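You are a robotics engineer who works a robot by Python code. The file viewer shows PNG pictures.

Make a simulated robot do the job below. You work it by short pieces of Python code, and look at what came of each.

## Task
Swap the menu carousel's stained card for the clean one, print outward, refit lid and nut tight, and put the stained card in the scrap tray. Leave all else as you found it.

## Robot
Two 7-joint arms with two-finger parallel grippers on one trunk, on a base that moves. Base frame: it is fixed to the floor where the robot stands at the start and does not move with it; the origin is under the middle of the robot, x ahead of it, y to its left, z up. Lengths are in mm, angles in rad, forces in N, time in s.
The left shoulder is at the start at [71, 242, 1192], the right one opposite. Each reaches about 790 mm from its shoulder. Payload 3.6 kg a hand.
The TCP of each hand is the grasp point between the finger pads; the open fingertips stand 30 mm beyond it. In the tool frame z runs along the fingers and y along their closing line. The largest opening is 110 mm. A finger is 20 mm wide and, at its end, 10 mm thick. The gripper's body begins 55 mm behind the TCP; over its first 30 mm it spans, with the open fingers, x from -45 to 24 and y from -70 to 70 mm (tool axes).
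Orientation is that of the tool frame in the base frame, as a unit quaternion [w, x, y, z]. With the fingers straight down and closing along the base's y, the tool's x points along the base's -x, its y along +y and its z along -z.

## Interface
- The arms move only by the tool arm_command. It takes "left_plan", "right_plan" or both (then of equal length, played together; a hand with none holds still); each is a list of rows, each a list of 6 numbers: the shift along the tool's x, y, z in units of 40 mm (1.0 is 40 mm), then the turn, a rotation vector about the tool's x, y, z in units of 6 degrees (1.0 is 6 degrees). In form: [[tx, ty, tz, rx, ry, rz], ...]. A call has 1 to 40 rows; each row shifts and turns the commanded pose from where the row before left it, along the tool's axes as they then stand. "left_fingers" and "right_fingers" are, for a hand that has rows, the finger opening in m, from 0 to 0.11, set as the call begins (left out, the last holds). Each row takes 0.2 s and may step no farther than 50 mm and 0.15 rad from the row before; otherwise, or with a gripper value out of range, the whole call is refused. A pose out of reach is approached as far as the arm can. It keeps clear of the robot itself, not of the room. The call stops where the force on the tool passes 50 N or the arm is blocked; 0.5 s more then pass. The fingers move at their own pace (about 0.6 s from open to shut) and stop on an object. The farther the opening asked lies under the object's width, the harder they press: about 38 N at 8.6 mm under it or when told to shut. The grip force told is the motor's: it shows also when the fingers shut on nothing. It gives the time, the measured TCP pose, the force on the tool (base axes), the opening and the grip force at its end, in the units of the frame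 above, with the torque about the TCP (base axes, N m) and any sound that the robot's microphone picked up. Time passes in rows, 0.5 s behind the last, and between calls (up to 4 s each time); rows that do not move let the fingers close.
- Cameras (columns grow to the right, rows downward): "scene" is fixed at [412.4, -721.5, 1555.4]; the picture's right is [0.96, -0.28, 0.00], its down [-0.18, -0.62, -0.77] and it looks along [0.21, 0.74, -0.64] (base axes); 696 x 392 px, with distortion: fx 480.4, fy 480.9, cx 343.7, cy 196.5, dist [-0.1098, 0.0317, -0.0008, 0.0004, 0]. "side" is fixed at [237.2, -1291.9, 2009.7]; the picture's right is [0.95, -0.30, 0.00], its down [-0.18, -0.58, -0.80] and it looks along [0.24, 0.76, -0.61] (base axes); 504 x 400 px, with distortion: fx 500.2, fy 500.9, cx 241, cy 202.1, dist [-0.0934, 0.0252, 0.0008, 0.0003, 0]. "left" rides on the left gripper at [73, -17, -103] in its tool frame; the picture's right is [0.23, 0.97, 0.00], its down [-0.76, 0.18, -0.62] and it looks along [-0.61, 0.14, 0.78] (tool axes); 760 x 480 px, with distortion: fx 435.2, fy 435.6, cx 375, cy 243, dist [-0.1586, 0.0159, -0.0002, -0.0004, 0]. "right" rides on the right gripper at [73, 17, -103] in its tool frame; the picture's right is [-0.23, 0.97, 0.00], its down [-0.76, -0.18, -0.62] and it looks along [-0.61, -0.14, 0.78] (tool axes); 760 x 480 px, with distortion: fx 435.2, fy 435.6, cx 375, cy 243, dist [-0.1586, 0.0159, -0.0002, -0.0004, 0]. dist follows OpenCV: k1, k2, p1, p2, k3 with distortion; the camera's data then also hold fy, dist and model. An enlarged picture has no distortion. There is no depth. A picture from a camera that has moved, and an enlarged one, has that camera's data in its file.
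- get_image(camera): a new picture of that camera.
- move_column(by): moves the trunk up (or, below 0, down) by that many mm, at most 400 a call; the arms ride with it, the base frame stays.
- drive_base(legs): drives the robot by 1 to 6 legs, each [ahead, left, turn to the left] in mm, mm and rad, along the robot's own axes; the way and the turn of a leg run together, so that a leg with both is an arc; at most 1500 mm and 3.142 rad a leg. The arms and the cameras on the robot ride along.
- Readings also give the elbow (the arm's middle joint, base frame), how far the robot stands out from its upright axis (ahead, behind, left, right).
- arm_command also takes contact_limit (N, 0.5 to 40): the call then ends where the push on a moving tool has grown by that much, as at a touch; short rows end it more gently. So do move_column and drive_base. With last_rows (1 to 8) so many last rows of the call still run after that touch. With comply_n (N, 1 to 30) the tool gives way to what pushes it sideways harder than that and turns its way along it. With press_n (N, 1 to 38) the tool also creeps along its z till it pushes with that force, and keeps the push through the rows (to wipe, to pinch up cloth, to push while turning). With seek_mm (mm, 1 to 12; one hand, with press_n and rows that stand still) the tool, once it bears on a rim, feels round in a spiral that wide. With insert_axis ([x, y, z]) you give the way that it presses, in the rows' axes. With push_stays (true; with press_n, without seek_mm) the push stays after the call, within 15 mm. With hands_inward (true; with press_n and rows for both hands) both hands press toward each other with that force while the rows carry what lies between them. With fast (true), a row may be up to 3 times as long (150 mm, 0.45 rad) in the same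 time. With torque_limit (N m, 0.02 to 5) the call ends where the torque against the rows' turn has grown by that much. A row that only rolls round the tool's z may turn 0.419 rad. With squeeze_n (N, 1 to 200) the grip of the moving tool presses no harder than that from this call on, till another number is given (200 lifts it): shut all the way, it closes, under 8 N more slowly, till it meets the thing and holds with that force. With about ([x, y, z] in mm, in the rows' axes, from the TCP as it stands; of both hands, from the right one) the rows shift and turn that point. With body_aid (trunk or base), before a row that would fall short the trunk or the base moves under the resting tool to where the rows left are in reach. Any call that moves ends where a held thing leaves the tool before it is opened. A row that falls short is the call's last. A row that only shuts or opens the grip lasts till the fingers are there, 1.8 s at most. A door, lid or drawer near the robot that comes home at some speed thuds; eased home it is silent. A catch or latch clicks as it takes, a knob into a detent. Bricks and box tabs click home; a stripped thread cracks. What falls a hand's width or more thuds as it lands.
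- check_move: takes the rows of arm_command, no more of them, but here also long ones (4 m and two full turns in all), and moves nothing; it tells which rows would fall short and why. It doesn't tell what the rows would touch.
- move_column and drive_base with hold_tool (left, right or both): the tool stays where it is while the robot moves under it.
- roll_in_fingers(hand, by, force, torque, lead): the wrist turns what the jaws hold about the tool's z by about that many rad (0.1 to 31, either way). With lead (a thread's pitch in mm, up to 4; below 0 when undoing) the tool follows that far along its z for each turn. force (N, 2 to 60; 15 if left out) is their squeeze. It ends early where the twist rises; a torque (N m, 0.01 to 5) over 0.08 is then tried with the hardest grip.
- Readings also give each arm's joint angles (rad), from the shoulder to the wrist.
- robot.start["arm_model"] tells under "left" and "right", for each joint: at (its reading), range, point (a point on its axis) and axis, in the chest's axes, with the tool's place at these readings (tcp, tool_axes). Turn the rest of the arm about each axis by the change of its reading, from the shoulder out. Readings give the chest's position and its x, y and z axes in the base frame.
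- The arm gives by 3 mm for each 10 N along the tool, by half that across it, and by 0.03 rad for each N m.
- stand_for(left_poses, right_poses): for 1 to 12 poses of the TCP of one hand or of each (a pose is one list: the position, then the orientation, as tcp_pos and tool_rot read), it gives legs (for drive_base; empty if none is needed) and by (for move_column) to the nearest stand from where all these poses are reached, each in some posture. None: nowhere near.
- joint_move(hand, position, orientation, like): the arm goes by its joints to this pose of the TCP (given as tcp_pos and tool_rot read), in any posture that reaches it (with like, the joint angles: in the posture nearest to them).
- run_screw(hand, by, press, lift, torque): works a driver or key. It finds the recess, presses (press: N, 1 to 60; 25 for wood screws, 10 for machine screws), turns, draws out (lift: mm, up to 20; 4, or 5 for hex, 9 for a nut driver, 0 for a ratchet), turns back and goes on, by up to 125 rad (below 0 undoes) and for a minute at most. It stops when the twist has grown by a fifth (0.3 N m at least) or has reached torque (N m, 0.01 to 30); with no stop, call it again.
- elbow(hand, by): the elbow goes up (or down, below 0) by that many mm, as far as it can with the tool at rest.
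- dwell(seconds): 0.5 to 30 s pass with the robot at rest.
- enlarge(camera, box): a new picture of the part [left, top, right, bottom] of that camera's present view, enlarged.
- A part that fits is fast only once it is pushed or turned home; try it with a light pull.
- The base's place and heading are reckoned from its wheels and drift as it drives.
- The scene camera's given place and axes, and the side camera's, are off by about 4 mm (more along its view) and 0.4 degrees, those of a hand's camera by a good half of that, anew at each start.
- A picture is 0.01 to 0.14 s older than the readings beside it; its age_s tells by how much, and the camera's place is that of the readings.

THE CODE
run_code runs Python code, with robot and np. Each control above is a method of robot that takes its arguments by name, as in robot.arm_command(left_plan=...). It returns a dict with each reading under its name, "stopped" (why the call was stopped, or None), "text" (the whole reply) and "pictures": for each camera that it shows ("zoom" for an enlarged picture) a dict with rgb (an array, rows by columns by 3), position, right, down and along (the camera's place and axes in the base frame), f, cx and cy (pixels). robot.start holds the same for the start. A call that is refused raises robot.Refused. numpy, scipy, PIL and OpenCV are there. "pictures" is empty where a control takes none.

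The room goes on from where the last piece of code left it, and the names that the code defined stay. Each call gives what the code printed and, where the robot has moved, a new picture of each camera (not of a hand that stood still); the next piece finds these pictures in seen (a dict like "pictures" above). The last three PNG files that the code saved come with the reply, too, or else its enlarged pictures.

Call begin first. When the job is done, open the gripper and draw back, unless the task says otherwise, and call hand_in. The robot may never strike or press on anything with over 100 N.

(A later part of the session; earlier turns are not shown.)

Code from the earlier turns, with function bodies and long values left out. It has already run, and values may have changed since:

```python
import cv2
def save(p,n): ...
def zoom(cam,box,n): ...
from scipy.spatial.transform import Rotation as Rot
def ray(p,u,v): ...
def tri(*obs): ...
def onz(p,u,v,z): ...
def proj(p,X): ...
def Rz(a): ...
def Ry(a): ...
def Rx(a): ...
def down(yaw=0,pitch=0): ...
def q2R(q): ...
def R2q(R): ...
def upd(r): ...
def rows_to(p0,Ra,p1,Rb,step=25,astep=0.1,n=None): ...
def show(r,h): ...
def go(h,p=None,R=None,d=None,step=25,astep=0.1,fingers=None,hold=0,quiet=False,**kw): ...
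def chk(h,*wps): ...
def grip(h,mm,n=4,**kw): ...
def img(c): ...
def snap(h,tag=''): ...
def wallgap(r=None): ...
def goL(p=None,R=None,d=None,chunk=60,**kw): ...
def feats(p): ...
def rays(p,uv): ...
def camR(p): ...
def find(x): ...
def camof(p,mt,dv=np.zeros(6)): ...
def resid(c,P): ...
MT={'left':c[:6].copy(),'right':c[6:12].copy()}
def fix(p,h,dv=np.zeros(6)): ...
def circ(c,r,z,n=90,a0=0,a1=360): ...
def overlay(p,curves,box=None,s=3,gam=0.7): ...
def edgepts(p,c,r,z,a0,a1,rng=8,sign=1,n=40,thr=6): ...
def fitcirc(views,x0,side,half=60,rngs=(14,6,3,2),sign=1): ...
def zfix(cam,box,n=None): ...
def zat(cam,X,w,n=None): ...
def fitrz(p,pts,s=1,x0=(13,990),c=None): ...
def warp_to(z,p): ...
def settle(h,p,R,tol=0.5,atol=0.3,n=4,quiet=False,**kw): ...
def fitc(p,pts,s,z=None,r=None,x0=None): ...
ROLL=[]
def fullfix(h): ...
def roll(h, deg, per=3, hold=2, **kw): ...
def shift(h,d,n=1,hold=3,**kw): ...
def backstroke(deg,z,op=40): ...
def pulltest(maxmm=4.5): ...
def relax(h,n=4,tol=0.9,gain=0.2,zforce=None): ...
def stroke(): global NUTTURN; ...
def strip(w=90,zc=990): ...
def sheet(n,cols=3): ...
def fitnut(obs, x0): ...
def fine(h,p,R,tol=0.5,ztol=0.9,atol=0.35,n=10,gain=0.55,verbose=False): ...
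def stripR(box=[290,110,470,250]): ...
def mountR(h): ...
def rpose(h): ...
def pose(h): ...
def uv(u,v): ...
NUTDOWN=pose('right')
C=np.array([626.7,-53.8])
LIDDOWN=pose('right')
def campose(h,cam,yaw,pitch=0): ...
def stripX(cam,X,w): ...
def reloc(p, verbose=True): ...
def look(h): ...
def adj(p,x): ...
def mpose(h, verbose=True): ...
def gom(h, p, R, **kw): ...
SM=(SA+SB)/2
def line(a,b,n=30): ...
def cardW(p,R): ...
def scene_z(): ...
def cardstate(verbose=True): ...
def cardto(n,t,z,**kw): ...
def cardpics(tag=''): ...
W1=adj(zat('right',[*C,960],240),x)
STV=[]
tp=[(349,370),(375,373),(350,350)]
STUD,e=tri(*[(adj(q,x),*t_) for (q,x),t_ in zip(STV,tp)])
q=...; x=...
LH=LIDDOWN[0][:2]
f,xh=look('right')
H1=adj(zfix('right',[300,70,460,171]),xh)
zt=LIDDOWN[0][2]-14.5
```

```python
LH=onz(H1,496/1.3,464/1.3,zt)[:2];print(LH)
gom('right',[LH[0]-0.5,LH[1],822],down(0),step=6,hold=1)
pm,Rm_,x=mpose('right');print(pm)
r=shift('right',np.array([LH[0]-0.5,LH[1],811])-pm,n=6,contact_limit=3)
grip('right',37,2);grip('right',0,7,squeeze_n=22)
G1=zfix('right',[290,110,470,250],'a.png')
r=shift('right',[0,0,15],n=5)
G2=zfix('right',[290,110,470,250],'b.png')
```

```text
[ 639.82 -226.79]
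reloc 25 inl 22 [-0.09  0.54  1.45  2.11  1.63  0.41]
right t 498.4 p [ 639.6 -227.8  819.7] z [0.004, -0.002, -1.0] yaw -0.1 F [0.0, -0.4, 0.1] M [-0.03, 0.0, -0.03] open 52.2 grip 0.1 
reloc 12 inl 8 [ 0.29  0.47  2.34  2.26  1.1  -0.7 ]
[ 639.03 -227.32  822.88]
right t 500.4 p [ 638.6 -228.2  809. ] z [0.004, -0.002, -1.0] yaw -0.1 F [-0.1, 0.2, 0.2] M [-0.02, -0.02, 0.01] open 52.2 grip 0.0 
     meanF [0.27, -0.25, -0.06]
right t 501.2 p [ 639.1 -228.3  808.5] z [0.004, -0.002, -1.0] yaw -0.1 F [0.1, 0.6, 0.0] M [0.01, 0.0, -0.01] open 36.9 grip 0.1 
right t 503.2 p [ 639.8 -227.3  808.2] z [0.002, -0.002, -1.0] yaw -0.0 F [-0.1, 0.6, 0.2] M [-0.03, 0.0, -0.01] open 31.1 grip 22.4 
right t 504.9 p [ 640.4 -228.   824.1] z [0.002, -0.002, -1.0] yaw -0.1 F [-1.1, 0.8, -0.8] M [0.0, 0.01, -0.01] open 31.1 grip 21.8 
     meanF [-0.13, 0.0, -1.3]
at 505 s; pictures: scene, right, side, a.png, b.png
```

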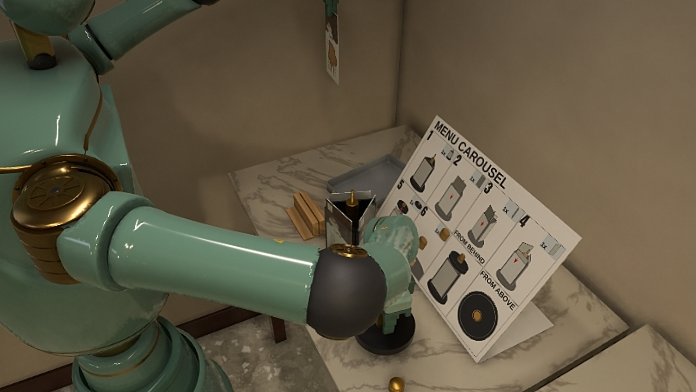

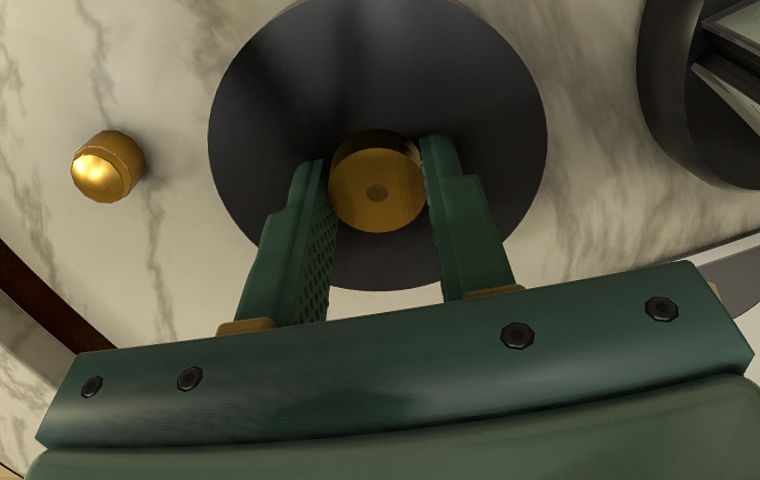

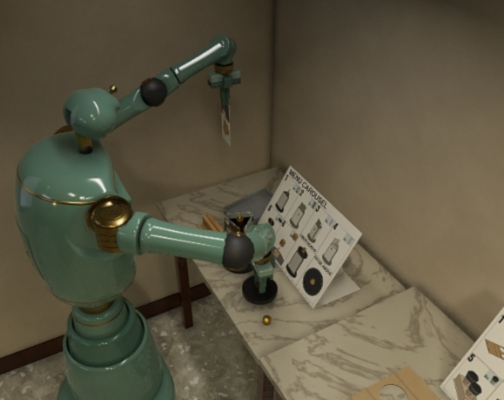

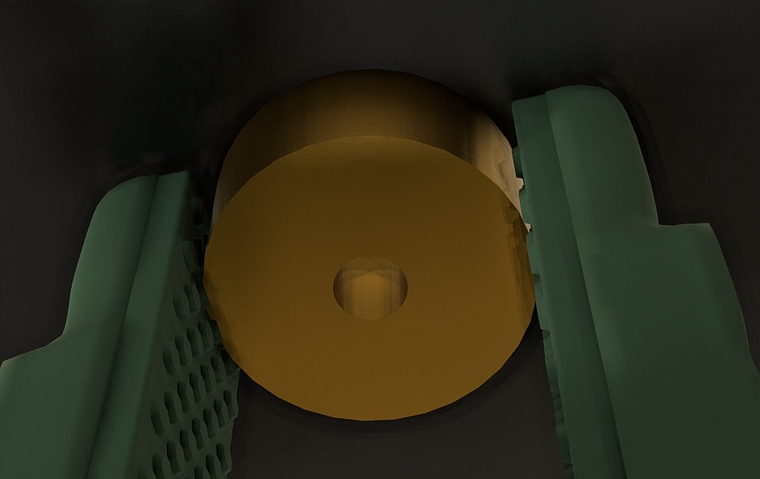

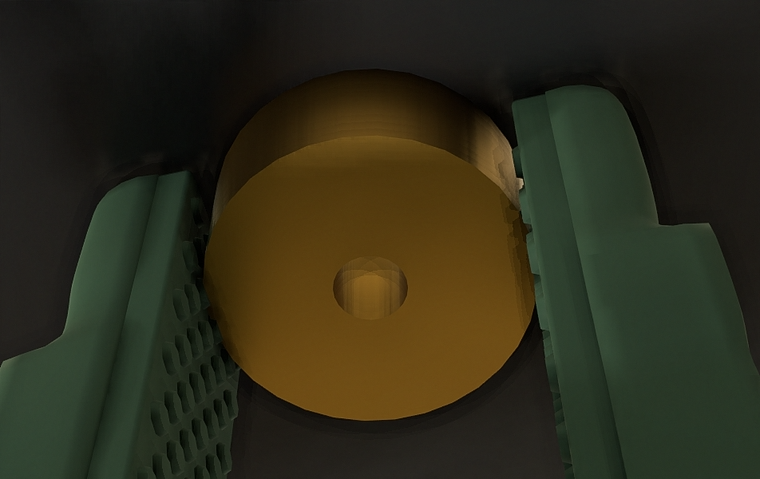

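```python
def toolpt(q,u,v,depth,h='right'):
    # point of a mount-fixed picture in the tool's (model) frame, at the given tool z
    c=img(h);Rm,tm=mountR(h);U,_,Vt=np.linalg.svd(camR(c));R=U@Vt@Rm.T;p=c['position']-R@tm
    o,d=ray(q,u,v);o=R.T@(o-p);d=R.T@d;return o+d*(depth-o[2])/d[2]
HOLE=toolpt(G2,370,288,13.6);print(HOLE,toolpt(G2,370,278,14.5))
go('right',[640,-228,1062],down(0),step=18)
go('right',[627.5,-54.5,1060],down(0),step=15,hold=1)
ST0=np.array([627.86,-54.31])
def holestate():
    pm,Rm_,x=mpose('right');h=pm+Rm_@(HOLE+[0,0,18.5]);print('  hole bottom',h,'err',h[:2]-ST0,'tilt',Rm_[:2,2]*1000);return pm,Rm_,h
gom('right',np.array([*ST0,1028+-13.6])-down(0)@HOLE,down(0),step=6,hold=2)
pm,Rm_,h=holestate()
```

```text
[-0.67 -0.22 13.6 ] [-0.13 -0.1  14.5 ]
right t 508.3 p [ 641.1 -226.4 1062.6] z [0.002, -0.002, -1.0] yaw -0.0 F [0.1, 0.3, -1.4] M [0.03, -0.03, 0.03] open 31.1 grip 22.7 
right t 511.2 p [ 626.2  -54.6 1059.6] z [0.002, -0.002, -1.0] yaw -0.1 F [0.0, 1.0, -1.7] M [0.04, -0.03, 0.0] open 31.1 grip 21.8 
reloc 167 inl 152 [-1.31  1.24  1.26 -1.79  0.94  0.35]
right t 512.8 p [ 630.2  -53.9 1026.3] z [-0.006, 0.0, -1.0] yaw -0.0 F [-0.2, 0.7, -1.5] M [0.03, 0.0, 0.01] open 31.1 grip 22.4 
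reloc 160 inl 142 [-0.56  0.47  0.97 -0.38 -0.59 -0.94]
  hole bottom [629.88 -54.13 995.61] err [2.02 0.18] tilt [-7.68 -0.27]
at 513 s; pictures: scene, right, side
```

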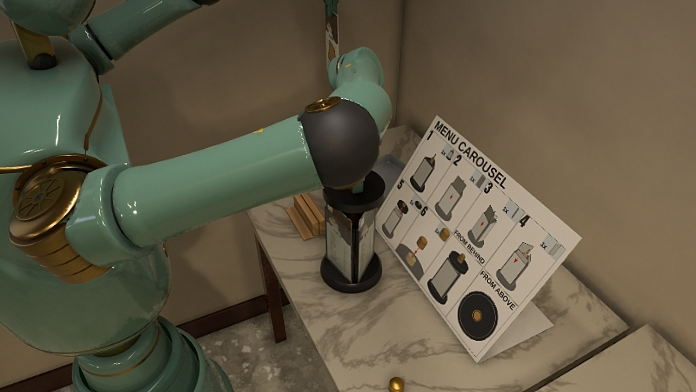

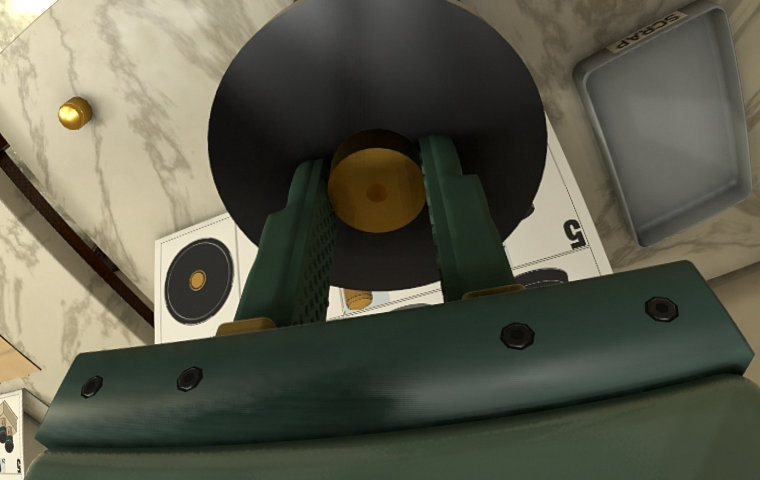

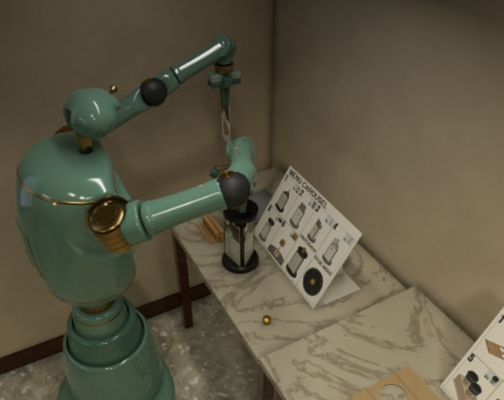

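```python
def trim(h,dp,Rm_,Rt,gain=0.7,**kw):
    p0,Ra=pose(h);rv=Rot.from_matrix(Rm_.T@Rt).as_rotvec()*gain
    row=[float(x) for x in list(Ra.T@np.array(dp,float)/40)+list(np.degrees(rv)/6)]
    return upd(robot.arm_command(**{h+'_plan':[row]+[[0.]*6]*2},**kw))
for k in range(3):
    e=ST0-h[:2]
    trim('right',[*(e*0.8),-1.3],Rm_,down(0),0.6 if k==0 else 0.3);pm,Rm_,h=holestate()
r=shift('right',[*((ST0-h[:2])*0.6),-9],n=9,contact_limit=2.5);pm,Rm_,h=holestate()
```

```text
reloc 157 inl 142 [-0.7   0.68  0.54 -1.32 -0.02 -0.84]
  hole bottom [627.71 -54.39 994.52] err [-0.15 -0.08] tilt [ 1.73 -2.79]
reloc 160 inl 144 [0.53 0.9  1.79 0.3  2.27 0.38]
  hole bottom [627.77 -54.52 993.63] err [-0.09 -0.21] tilt [-0.17 -2.9 ]
reloc 153 inl 130 [-0.22  0.59  1.05 -2.4   1.24 -0.2 ]
  hole bottom [627.49 -53.96 991.93] err [-0.37  0.35] tilt [ 0.34 -3.05]
right t 517.5 p [ 628.1  -54.3 1013.1] z [0.002, -0.002, -1.0] yaw -0.0 F [-0.8, 0.0, -1.7] M [0.01, 0.01, 0.0] open 31.1 grip 21.7 
     meanF [-0.05, -0.05, -1.35]
reloc 146 inl 127 [-0.11  0.68  1.09 -1.07  2.46  1.72]
  hole bottom [627.98 -54.61 982.75] err [ 0.12 -0.3 ] tilt [ 0.19 -2.73]
at 518 s; pictures: scene, right, side
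```

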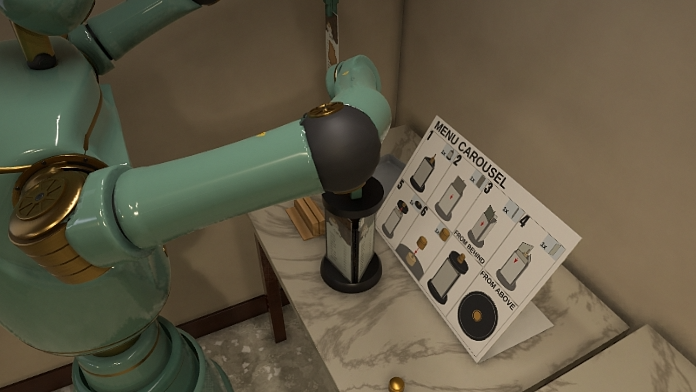

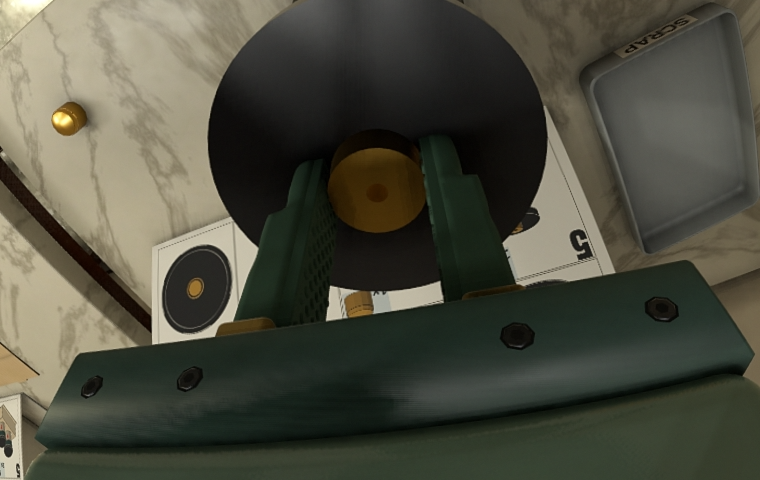

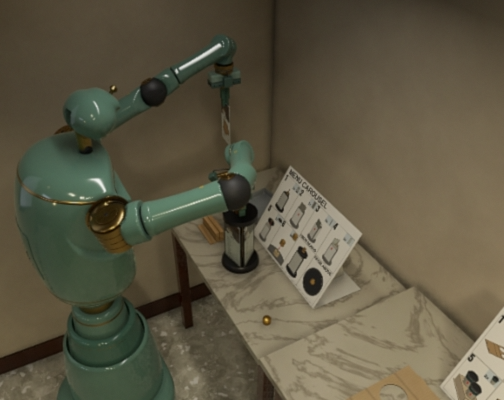

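```python
for dz in (8,7,7):
    F=np.array(r['right_mean force']);cor=np.clip(F*0.2,-0.5,0.5)*(np.hypot(F[0],F[1])>0.8);cor[2]=0
    r=shift('right',np.array([0,0,-dz])+cor,n=dz,contact_limit=3);pm,Rm_,h=holestate()
    if r['stopped']:break
if not r['stopped']:
  for k in range(8):
    r=shift('right',[0,0,-0.8]);
    if r['right_mean force'][2]>3:break
pm,Rm_,h=holestate()
zfix('right',[290,110,470,250],'a.png')
```

```text
right t 519.9 p [ 628.3  -54.7 1005.7] z [0.002, -0.004, -1.0] yaw -0.0 F [-1.6, -1.0, -1.7] M [0.0, 0.0, 0.02] open 31.1 grip 22.4 
     meanF [-0.45, -0.28, -1.27]
reloc 146 inl 129 [ 0.08  0.44  1.19 -1.91  3.03  1.8 ]
  hole bottom [628.35 -54.09 974.95] err [0.49 0.22] tilt [ 0.06 -2.95]
right t 522.1 p [627.8 -53.7 998.3] z [0.002, -0.004, -1.0] yaw -0.0 F [0.5, -0.9, -0.9] M [-0.02, 0.0, 0.0] open 31.1 grip 21.9 
     meanF [-0.4, -0.92, -1.18]
reloc 141 inl 126 [-0.09  0.28  1.24 -0.06  1.76  0.33]
  hole bottom [627.86 -53.52 967.3 ] err [-0.    0.79] tilt [-0.12 -3.59]
right t 524.3 p [627.4 -55.3 991.6] z [0.002, 0.006, -1.0] yaw -0.1 F [0.2, -0.9, -1.0] M [0.03, 0.01, 0.04] open 31.1 grip 22.0 
     meanF [0.37, 0.03, -1.62]
reloc 145 inl 127 [-0.34 -0.48  0.35  1.19  1.78 -0.98]
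  hole bottom [627.75 -54.46 960.3 ] err [-0.11 -0.15] tilt [1.72 4.9 ]
right t 525.2 p [627.5 -55.3 991.7] z [0.002, 0.006, -1.0] yaw -0.1 F [0.7, 0.0, -1.0] M [-0.03, 0.0, 0.0] open 31.1 grip 21.6 
     meanF [0.02, -0.14, -1.32]
right t 526.1 p [627.6 -55.9 989. ] z [0.002, 0.006, -1.0] yaw -0.1 F [-1.4, 0.3, -1.2] M [-0.03, -0.01, -0.02] open 31.1 grip 21.9 
     meanF [0.0, -0.23, -1.64]
right t 527.0 p [627.7 -56.  989.1] z [0.002, 0.006, -1.0] yaw -0.1 F [-0.4, -0.2, -0.3] M [-0.04, 0.03, -0.03] open 31.1 grip 22.1 
     meanF [0.03, 0.07, -1.5]
right t 527.9 p [627.4 -55.6 988.7] z [0.002, 0.006, -1.0] yaw -0.1 F [1.5, -0.4, 0.6] M [-0.04, 0.0, 0.0] open 31.1 grip 22.2 
     meanF [0.18, -0.1, 0.48]
right t 528.8 p [627.7 -55.5 988.7] z [0.002, 0.004, -1.0] yaw -0.2 F [-0.1, -0.5, 2.4] M [-0.08, 0.04, -0.01] open 31.1 grip 22.1 
     meanF [-0.9, -0.36, 1.67]
right t 529.7 p [627.7 -55.4 988.6] z [0.004, 0.004, -1.0] yaw -0.2 F [0.8, -1.4, 5.2] M [-0.12, 0.0, 0.04] open 31.1 grip 22.3 
     meanF [0.35, -0.99, 5.38]
reloc 146 inl 129 [ 0.43 -0.19  1.53 -0.19  1.66 -1.04]
  hole bottom [627.9  -54.4  958.47] err [ 0.04 -0.09] tilt [2.37 2.11]
at 530 s; pictures: scene, right, side, a.png
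```

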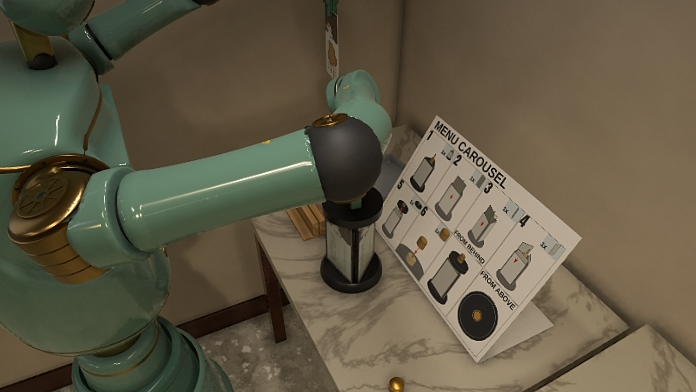

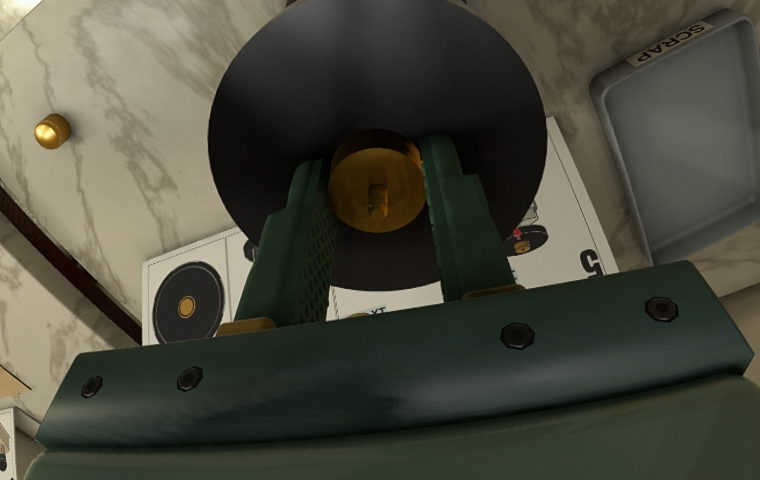

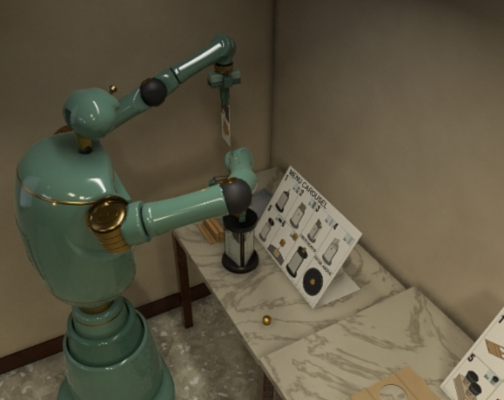

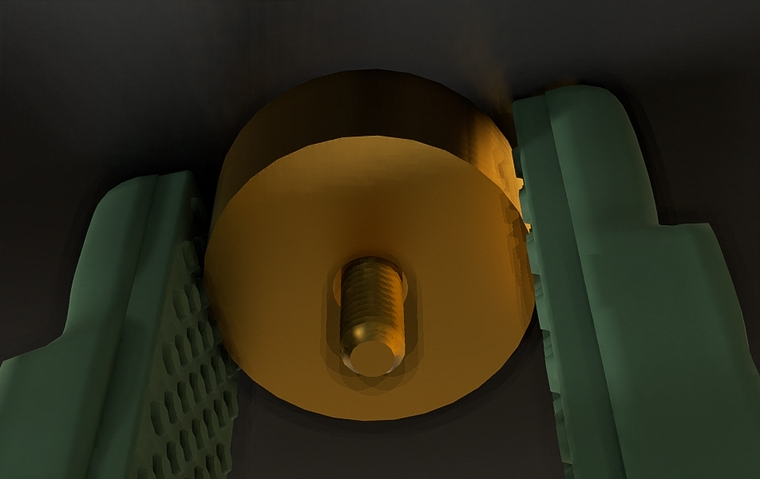

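```python
shift('right',[0,0,1.2],hold=1)
grip('right',37,3);grip('right',48,2)
go('right',d=[0,0,45],step=8,hold=1)
f,x=look('right');q=adj(zfix('right',[330,100,430,163]),x);save(overlay(q,[circ(STUD,2,988.5,20),circ(STUD,15.7,976.3,40)],s=1),'c.png');LIDON2=q
go('right',d=[0,0,25],step=15)
NX=NUTDOWN[0][:2]
go('right',[*NX,1050],down(11.5),step=25,fingers=45)
go('right',[*NX,870],down(11.5),step=25,hold=1)
go('right',[*NX,825],down(11.5),step=10,hold=2)
N1=zfix('right',[300,80,460,181]);print(pose('right')[0])
save(overlay(N1,[circ(NX,12.1,782.5,40)],s=1.3),'a.png')
```

```text
right t 530.2 p [627.8 -55.4 988.7] z [0.002, 0.004, -1.0] yaw -0.2 F [-1.1, -0.3, 4.6] M [-0.08, 0.02, -0.04] open 31.1 grip 22.4 
     meanF None
right t 531.6 p [628.9 -54.3 989.5] z [0.002, 0.006, -1.0] yaw -0.1 F [0.0, -0.1, 0.6] M [-0.06, 0.01, -0.01] open 37.0 grip 0.2 
right t 532.8 p [628.1 -54.8 989.8] z [0.002, 0.004, -1.0] yaw -0.1 F [0.0, -0.2, 0.7] M [-0.03, 0.01, 0.01] open 48.1 grip 0.2 
right t 534.5 p [ 627.5  -54.3 1033.2] z [0.002, 0.006, -1.0] yaw -0.1 F [-0.1, -0.9, 0.1] M [-0.02, -0.01, -0.02] open 48.1 grip 0.0 
reloc 176 inl 159 [ 0.44  0.45  1.55 -2.36  0.56 -0.33]
right t 535.4 p [ 626.   -55.8 1058.1] z [0.002, 0.006, -1.0] yaw -0.1 F [0.0, 0.3, -0.1] M [0.01, 0.02, -0.01] open 48.1 grip 0.1 
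right t 538.3 p [ 624.3 -328.1 1049.8] z [-0.002, 0.002, -1.0] yaw 10.7 F [-0.1, -0.3, 0.0] M [0.01, -0.02, 0.01] open 45.1 grip 0.0 
right t 540.3 p [ 619.8 -343.2  869.2] z [0.002, -0.004, -1.0] yaw 11.4 F [-0.2, 0.7, 0.4] M [0.02, 0.0, -0.01] open 45.1 grip 0.2 
right t 541.8 p [ 623.3 -341.5  825.3] z [0.001, -0.006, -1.0] yaw 11.7 F [0.4, 1.2, 0.2] M [-0.01, 0.03, -0.01] open 45.1 grip 0.0 
[ 622.98 -342.73  825.62]
at 542 s; pictures: scene, right, side, c.png, a.png
```

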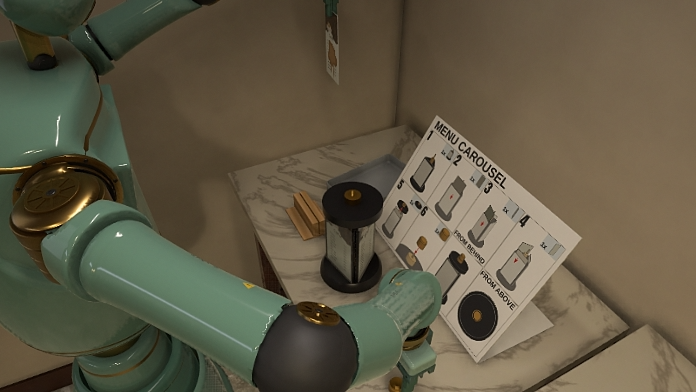

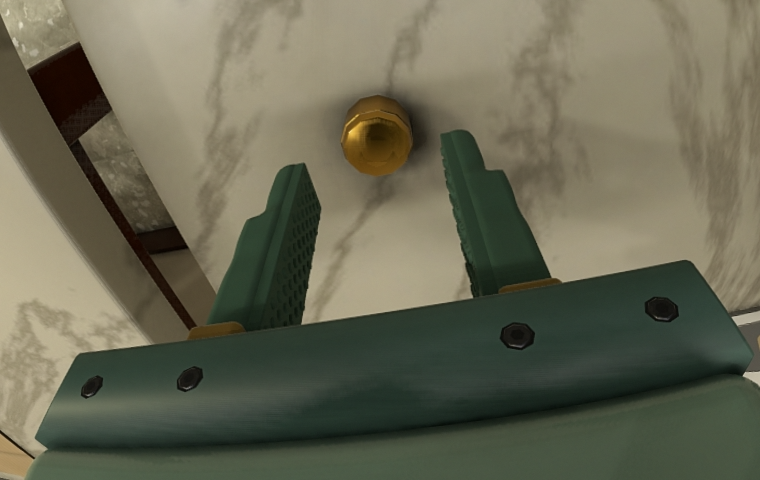

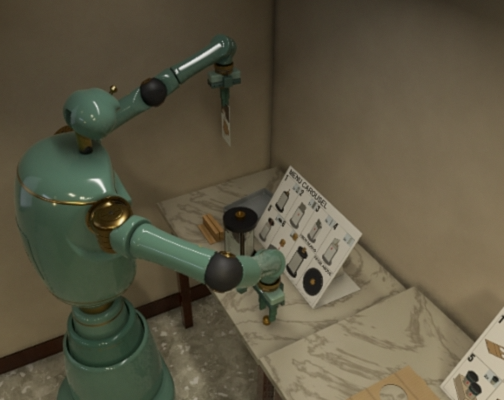

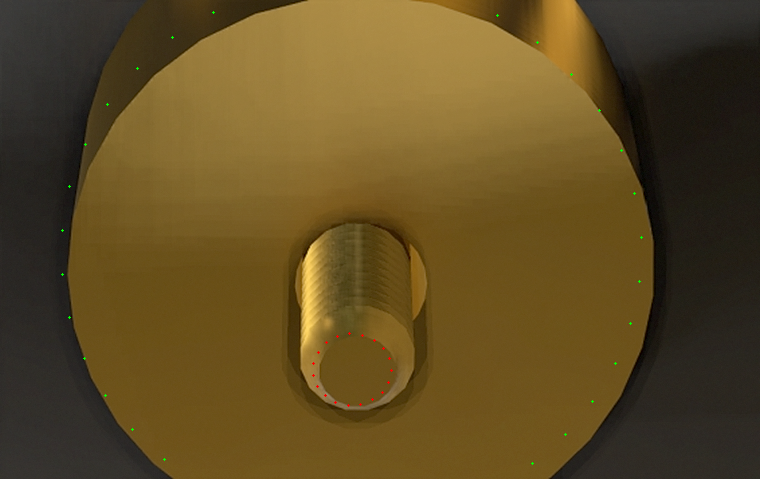

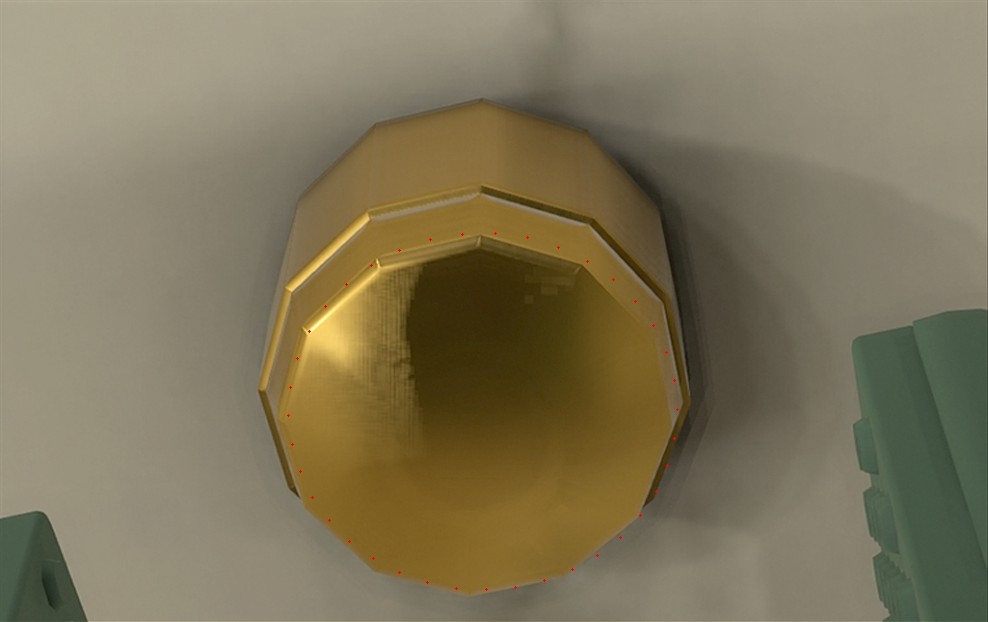

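```python
def tpt(q,u,v,depth,h='right'):
    Rm,tm=mountR(h);mt=MT[h];o=tm+Rm@mt[:3];Rc=Rm@Rot.from_rotvec(mt[3:]/1000).as_matrix()
    d=Rc@np.array([(u-q['cx'])/q['f'],(v-q['cy'])/q['f'],1]);return o+d*(depth-o[2])/d[2]
print('roll refs',[tpt(ROLL[i][1],u/1.3,v/1.3,15.2) for i,(u,v) in enumerate([(482,413),(478,418),(482,428)])])
print('stud refs',[tpt(q,*t_,45.6) for (q,x),t_ in zip(STV,tp)])
ntop=[(478,240),(582,265),(656,338),(678,432),(644,513),(570,573),(470,595),(374,570),(302,504),(281,415),(305,329),(378,262)]
x_,fy=fitnut([(N1,ntop,1.3)],[*NX,12.1,782.5])
NC=np.mean([onz(N1,u/1.3,v/1.3,782.3) for u,v in ntop],0);print(NC)
RNn=down(11.5)
go('right',np.array([*NC[:2],808])+RNn@np.array([1.3,0,0]),RNn,step=6,hold=1)
go('right',np.array([*NC[:2],795.5])+RNn@np.array([1.3,0,0]),RNn,step=3,hold=2,contact_limit=3)
print(pose('right')[0])
N2=zfix('right',[250,80,510,245]);save(overlay(N2,[],s=1.3),'a.png')
```

```text
roll refs [array([ 0.44, -0.01, 15.2 ]), array([ 0.02, -0.46, 15.2 ]), array([-1.06, -0.35, 15.2 ])]
stud refs [array([-0.89, -0.78, 45.6 ]), array([-1.35,  0.47, 45.6 ]), array([ 0.18, -0.48, 45.6 ])]
nut [ 621.55 -343.35   12.1   784.66] res 0.27 flats yaw mod 30: 12.3
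[ 622.61 -343.45  782.3 ]
right t 542.9 p [ 623.2 -344.7  809.2] z [0.002, 0.002, -1.0] yaw 11.6 F [0.2, 0.7, -0.3] M [0.0, 0.0, -0.02] open 45.1 grip 0.1 
right t 544.5 p [ 620.5 -342.4  796. ] z [-0.002, 0.004, -1.0] yaw 11.4 F [0.0, 0.5, -0.7] M [-0.03, -0.03, 0.01] open 45.1 grip 0.1 
[ 618.9  -342.96  795.94]
at 545 s; pictures: scene, right, side, a.png
```

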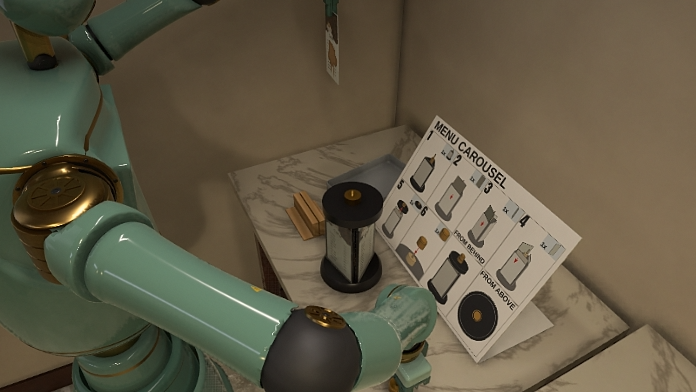

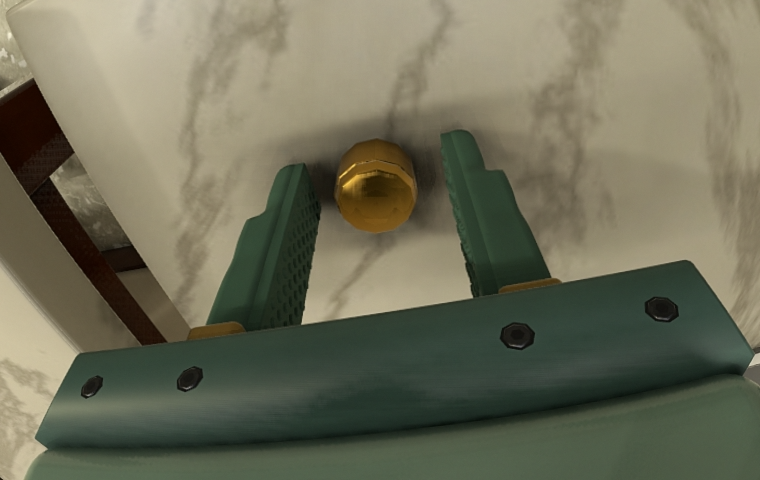

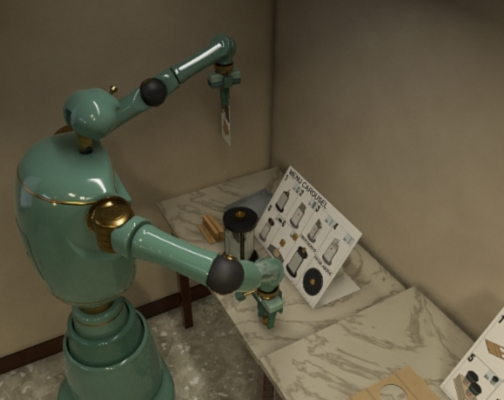

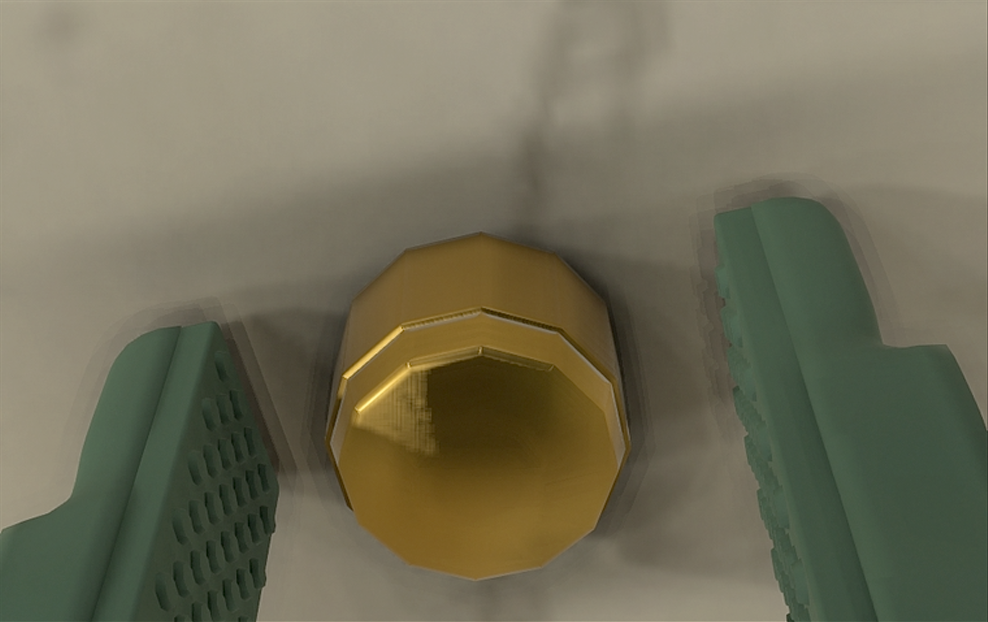

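```python
AX=np.array([-0.35,-0.35])
zt_=pose('right')[0][2]-782.2
e=tpt(N2,479/1.3,463/1.3,zt_);print(e,zt_)
tmpl=cv2.cvtColor(N2['rgb'],cv2.COLOR_RGB2GRAY)[230:450,255:485]
def nutpx(q):
    m=cv2.matchTemplate(cv2.cvtColor(q['rgb'],cv2.COLOR_RGB2GRAY),tmpl,cv2.TM_CCOEFF_NORMED);_,s,_,l=cv2.minMaxLoc(m)
    return 479/1.3+l[0]-255,463/1.3+l[1]-230,s
for k in range(3):
    p,R=pose('right');shift('right',R@np.array([*(e[:2]-AX)*0.8,0]),hold=2)
    N3=zfix('right',[250,80,510,245]);u,v,s=nutpx(N3);zt_=pose('right')[0][2]-782.2;e=tpt(N3,u,v,zt_);print(e,s)
    if np.linalg.norm(e[:2]-AX)<0.5:break
save(overlay(N3,[],s=1.3),'a.png')
```

```text
[-3.65 -1.22 13.74] 13.743176384405842
right t 545.2 p [ 622.5 -342.9  795.5] z [-0.002, 0.004, -1.0] yaw 11.4 F [-0.5, -0.2, -0.3] M [-0.02, -0.02, -0.01] open 45.1 grip 0.0 
     meanF [-0.42, -0.15, -0.06]
[-0.01  0.2  13.6 ] 0.9305089116096497
right t 545.9 p [ 622.7 -342.8  795. ] z [-0.002, 0.004, -1.0] yaw 11.4 F [-0.5, -0.3, 0.5] M [-0.03, -0.04, 0.02] open 45.1 grip 0.1 
     meanF [0.09, -0.18, -0.07]
[ 0.54  0.21 12.12] 0.933269739151001
right t 546.6 p [ 622.2 -342.5  795.4] z [-0.002, 0.004, -1.0] yaw 11.4 F [-0.6, -0.7, -0.2] M [0.02, -0.02, 0.01] open 45.1 grip 0.2 
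     meanF [0.13, 0.09, 0.35]
[-0.48 -0.6  12.51] 0.9486780166625977
at 547 s; pictures: scene, side, a.png
```

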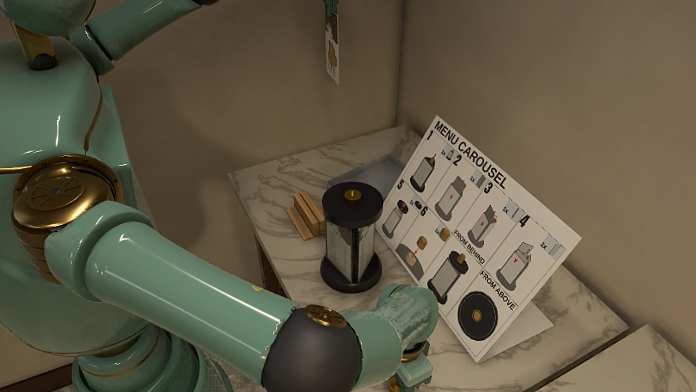

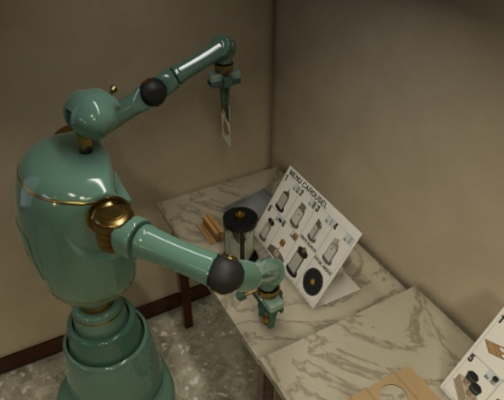

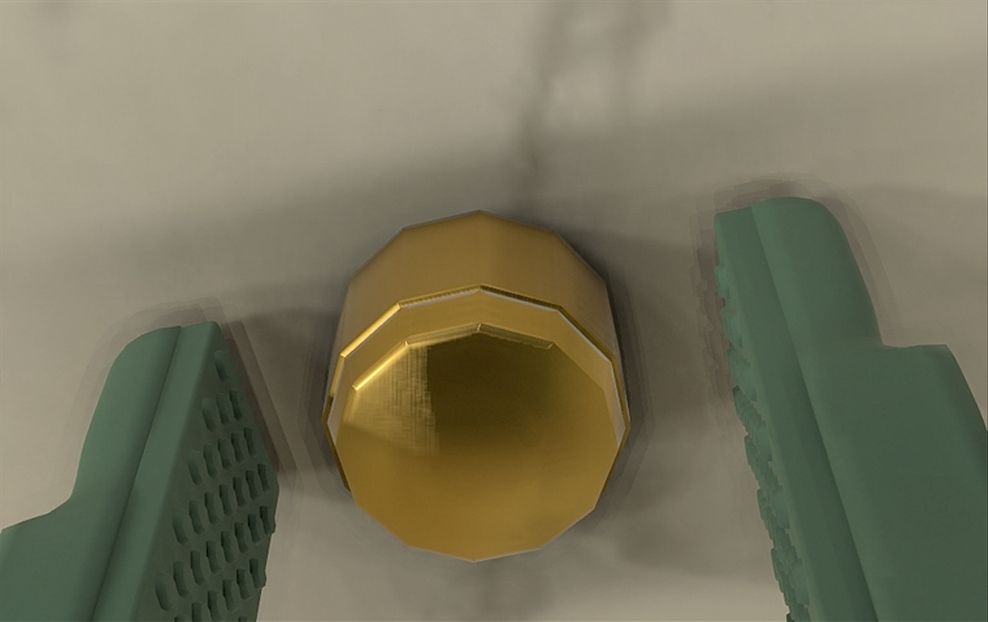

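```python
grip('right',31,2);grip('right',0,7,squeeze_n=20)
N4=zfix('right',[250,80,510,245]);u,v,s=nutpx(N4);print(tpt(N4,u,v,12.7),s,pose('right')[0])
shift('right',[0,0,12],n=4)
N4=zfix('right',[250,80,510,245]);u,v,s=nutpx(N4);NT=tpt(N4,u,v,12.7);print(NT,s)
go('right',d=[0,0,250],step=18)
go('right',[*ST0,1058],down(0),step=15,hold=1)
N5=zfix('right',[250,80,510,245]);save(overlay(N5,[],s=1.3),'a.png');u,v,s=nutpx(N5);print(tpt(N5,u,v,12.7),s)
```

```text
right t 547.8 p [ 621.  -342.3  794.2] z [-0.004, 0.004, -1.0] yaw 11.4 F [0.0, 0.2, 0.5] M [0.03, -0.02, -0.01] open 30.7 grip 0.1 
right t 549.7 p [ 620.7 -342.9  795.1] z [-0.006, 0.003, -1.0] yaw 11.5 F [-0.9, 0.5, 0.9] M [0.0, 0.0, 0.01] open 26.9 grip 18.8 
[-1.03  0.08 12.7 ] 0.7498029470443726 [ 621.08 -343.    795.4 ]
right t 551.2 p [ 620.9 -343.3  807. ] z [-0.006, 0.003, -1.0] yaw 11.5 F [0.4, 0.0, -0.8] M [-0.02, 0.02, -0.05] open 26.9 grip 18.2 
     meanF [-0.29, 0.11, -0.96]
[-1.03  0.08 12.7 ] 0.7380043864250183
right t 554.2 p [ 619.3 -342.1 1029.9] z [0.0, 0.0, -1.0] yaw 11.1 F [-0.3, 0.4, -0.7] M [-0.01, -0.01, 0.01] open 26.9 grip 19.0 
right t 558.8 p [ 629.8  -53.7 1059. ] z [-0.004, 0.0, -1.0] yaw -0.3 F [-0.2, -0.5, -1.3] M [-0.03, 0.03, -0.01] open 26.9 grip 18.7 
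[16.16 15.56 12.7 ] 0.39437609910964966
at 559 s; pictures: scene, right, side, a.png
```

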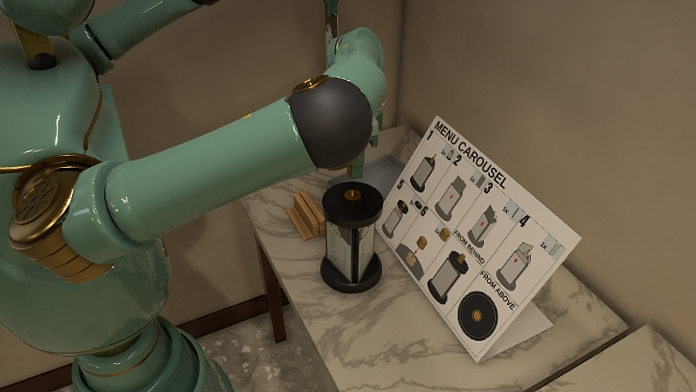

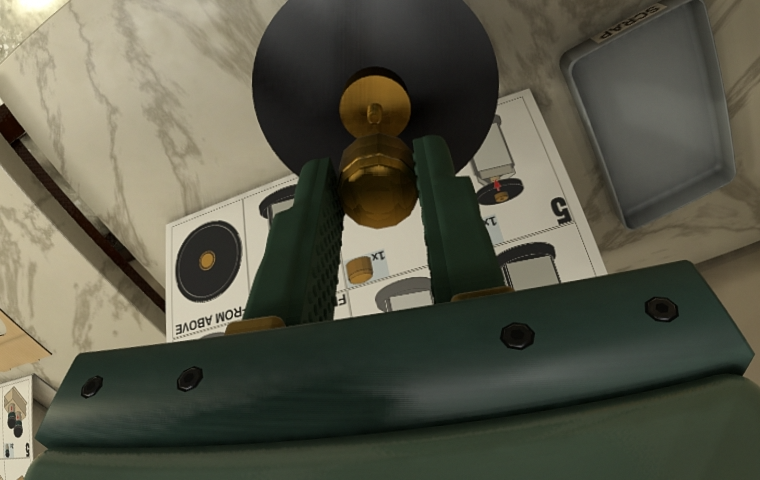

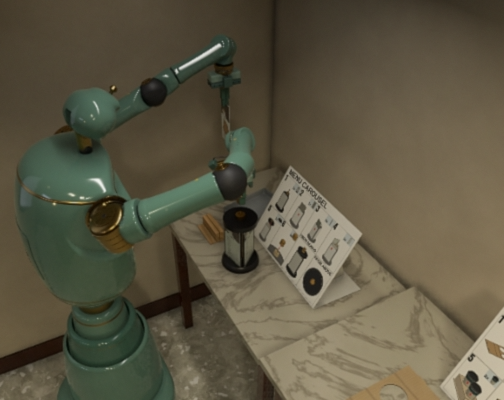

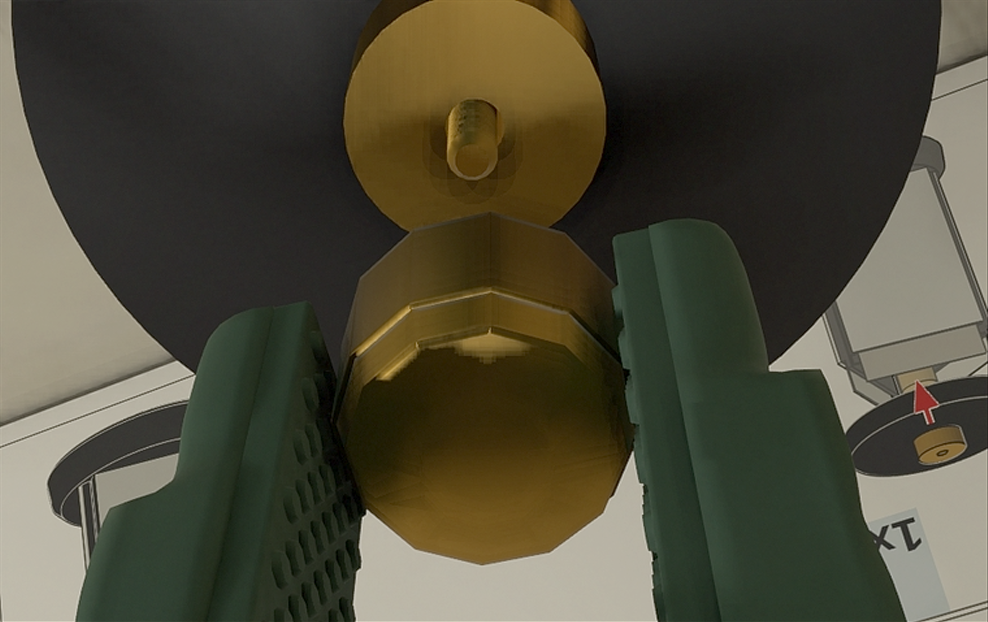

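```python
HOLE=tpt(N5,487/1.3,447/1.3,12.7);print(HOLE)
f,x=look('right');print('stud now',onz(adj(N5,x),473/1.3,161/1.3,988.5))
gom('right',np.array([*ST0,1028-12.7])-down(0)@HOLE,down(0),step=6,hold=2)
pm,Rm_,h=holestate()
for k in range(3):
    e=ST0-h[:2]
    trim('right',[*(e*0.8),-1.5],Rm_,down(0),0.6 if k==0 else 0.3);pm,Rm_,h=holestate()
r=shift('right',[*((ST0-h[:2])*0.6),-(h[2]-984.5)],n=9,contact_limit=2.5);pm,Rm_,h=holestate()
if not r['stopped']:
  for k in range(8):
    r=shift('right',[0,0,-0.8]);
    if r['right_mean force'][2]>1.5:break
pm,Rm_,h=holestate()
zfix('right',[290,110,470,250],'a.png')
```

```text
[-1.52 -0.01 12.7 ]
reloc 217 inl 196 [-1.97  0.56  0.77  0.73  1.62  1.38]
stud now [627.83 -54.29 988.5 ]
reloc 203 inl 182 [-1.65  0.71  0.78  0.46  2.31  1.17]
right t 560.5 p [ 626.3  -54.8 1024.9] z [0.002, -0.004, -1.0] yaw -0.1 F [-0.4, -0.2, -1.2] M [-0.01, 0.01, -0.01] open 26.9 grip 19.2 
reloc 197 inl 176 [-0.48  0.02  0.7  -0.92  1.47 -1.77]
  hole bottom [627.43 -55.2  996.19] err [-0.43 -0.89] tilt [ 1.84 -2.91]
reloc 194 inl 172 [-1.12  0.43 -0.19 -0.22  0.31 -0.82]
  hole bottom [627.26 -54.41 993.93] err [-0.6 -0.1] tilt [4.13 5.92]
reloc 190 inl 168 [-1.28  0.25 -0.23 -0.1   0.99 -0.96]
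  hole bottom [627.82 -54.32 993.09] err [-0.04 -0.01] tilt [4.25 5.83]
reloc 199 inl 180 [-0.04  0.55  0.07 -0.96  1.85  0.87]
  hole bottom [628.26 -54.23 992.05] err [0.4  0.08] tilt [ 0.23 -3.41]
right t 564.5 p [ 627.9  -54.9 1019.6] z [0.002, -0.002, -1.0] yaw -0.2 F [-0.8, 0.6, -0.9] M [0.01, -0.06, 0.01] open 26.9 grip 18.9 STOP:stopped in row 7 (right hand): the force on the tool changed by as much as was asked; the commanded pose now lies on the row's line, as far along as the tool got
     meanF None
reloc 176 inl 157 [ 1.07 -0.42  0.98 -0.43  1.11  0.27]
  hole bottom [629.33 -53.21 989.23] err [1.47 1.1 ] tilt [-0.08 -3.44]
reloc 196 inl 174 [ 1.17 -0.49  1.03 -0.32  1.48  0.45]
  hole bottom [629.39 -53.24 989.25] err [1.53 1.07] tilt [-0.44 -3.34]
at 565 s; pictures: scene, right, side, a.png
```

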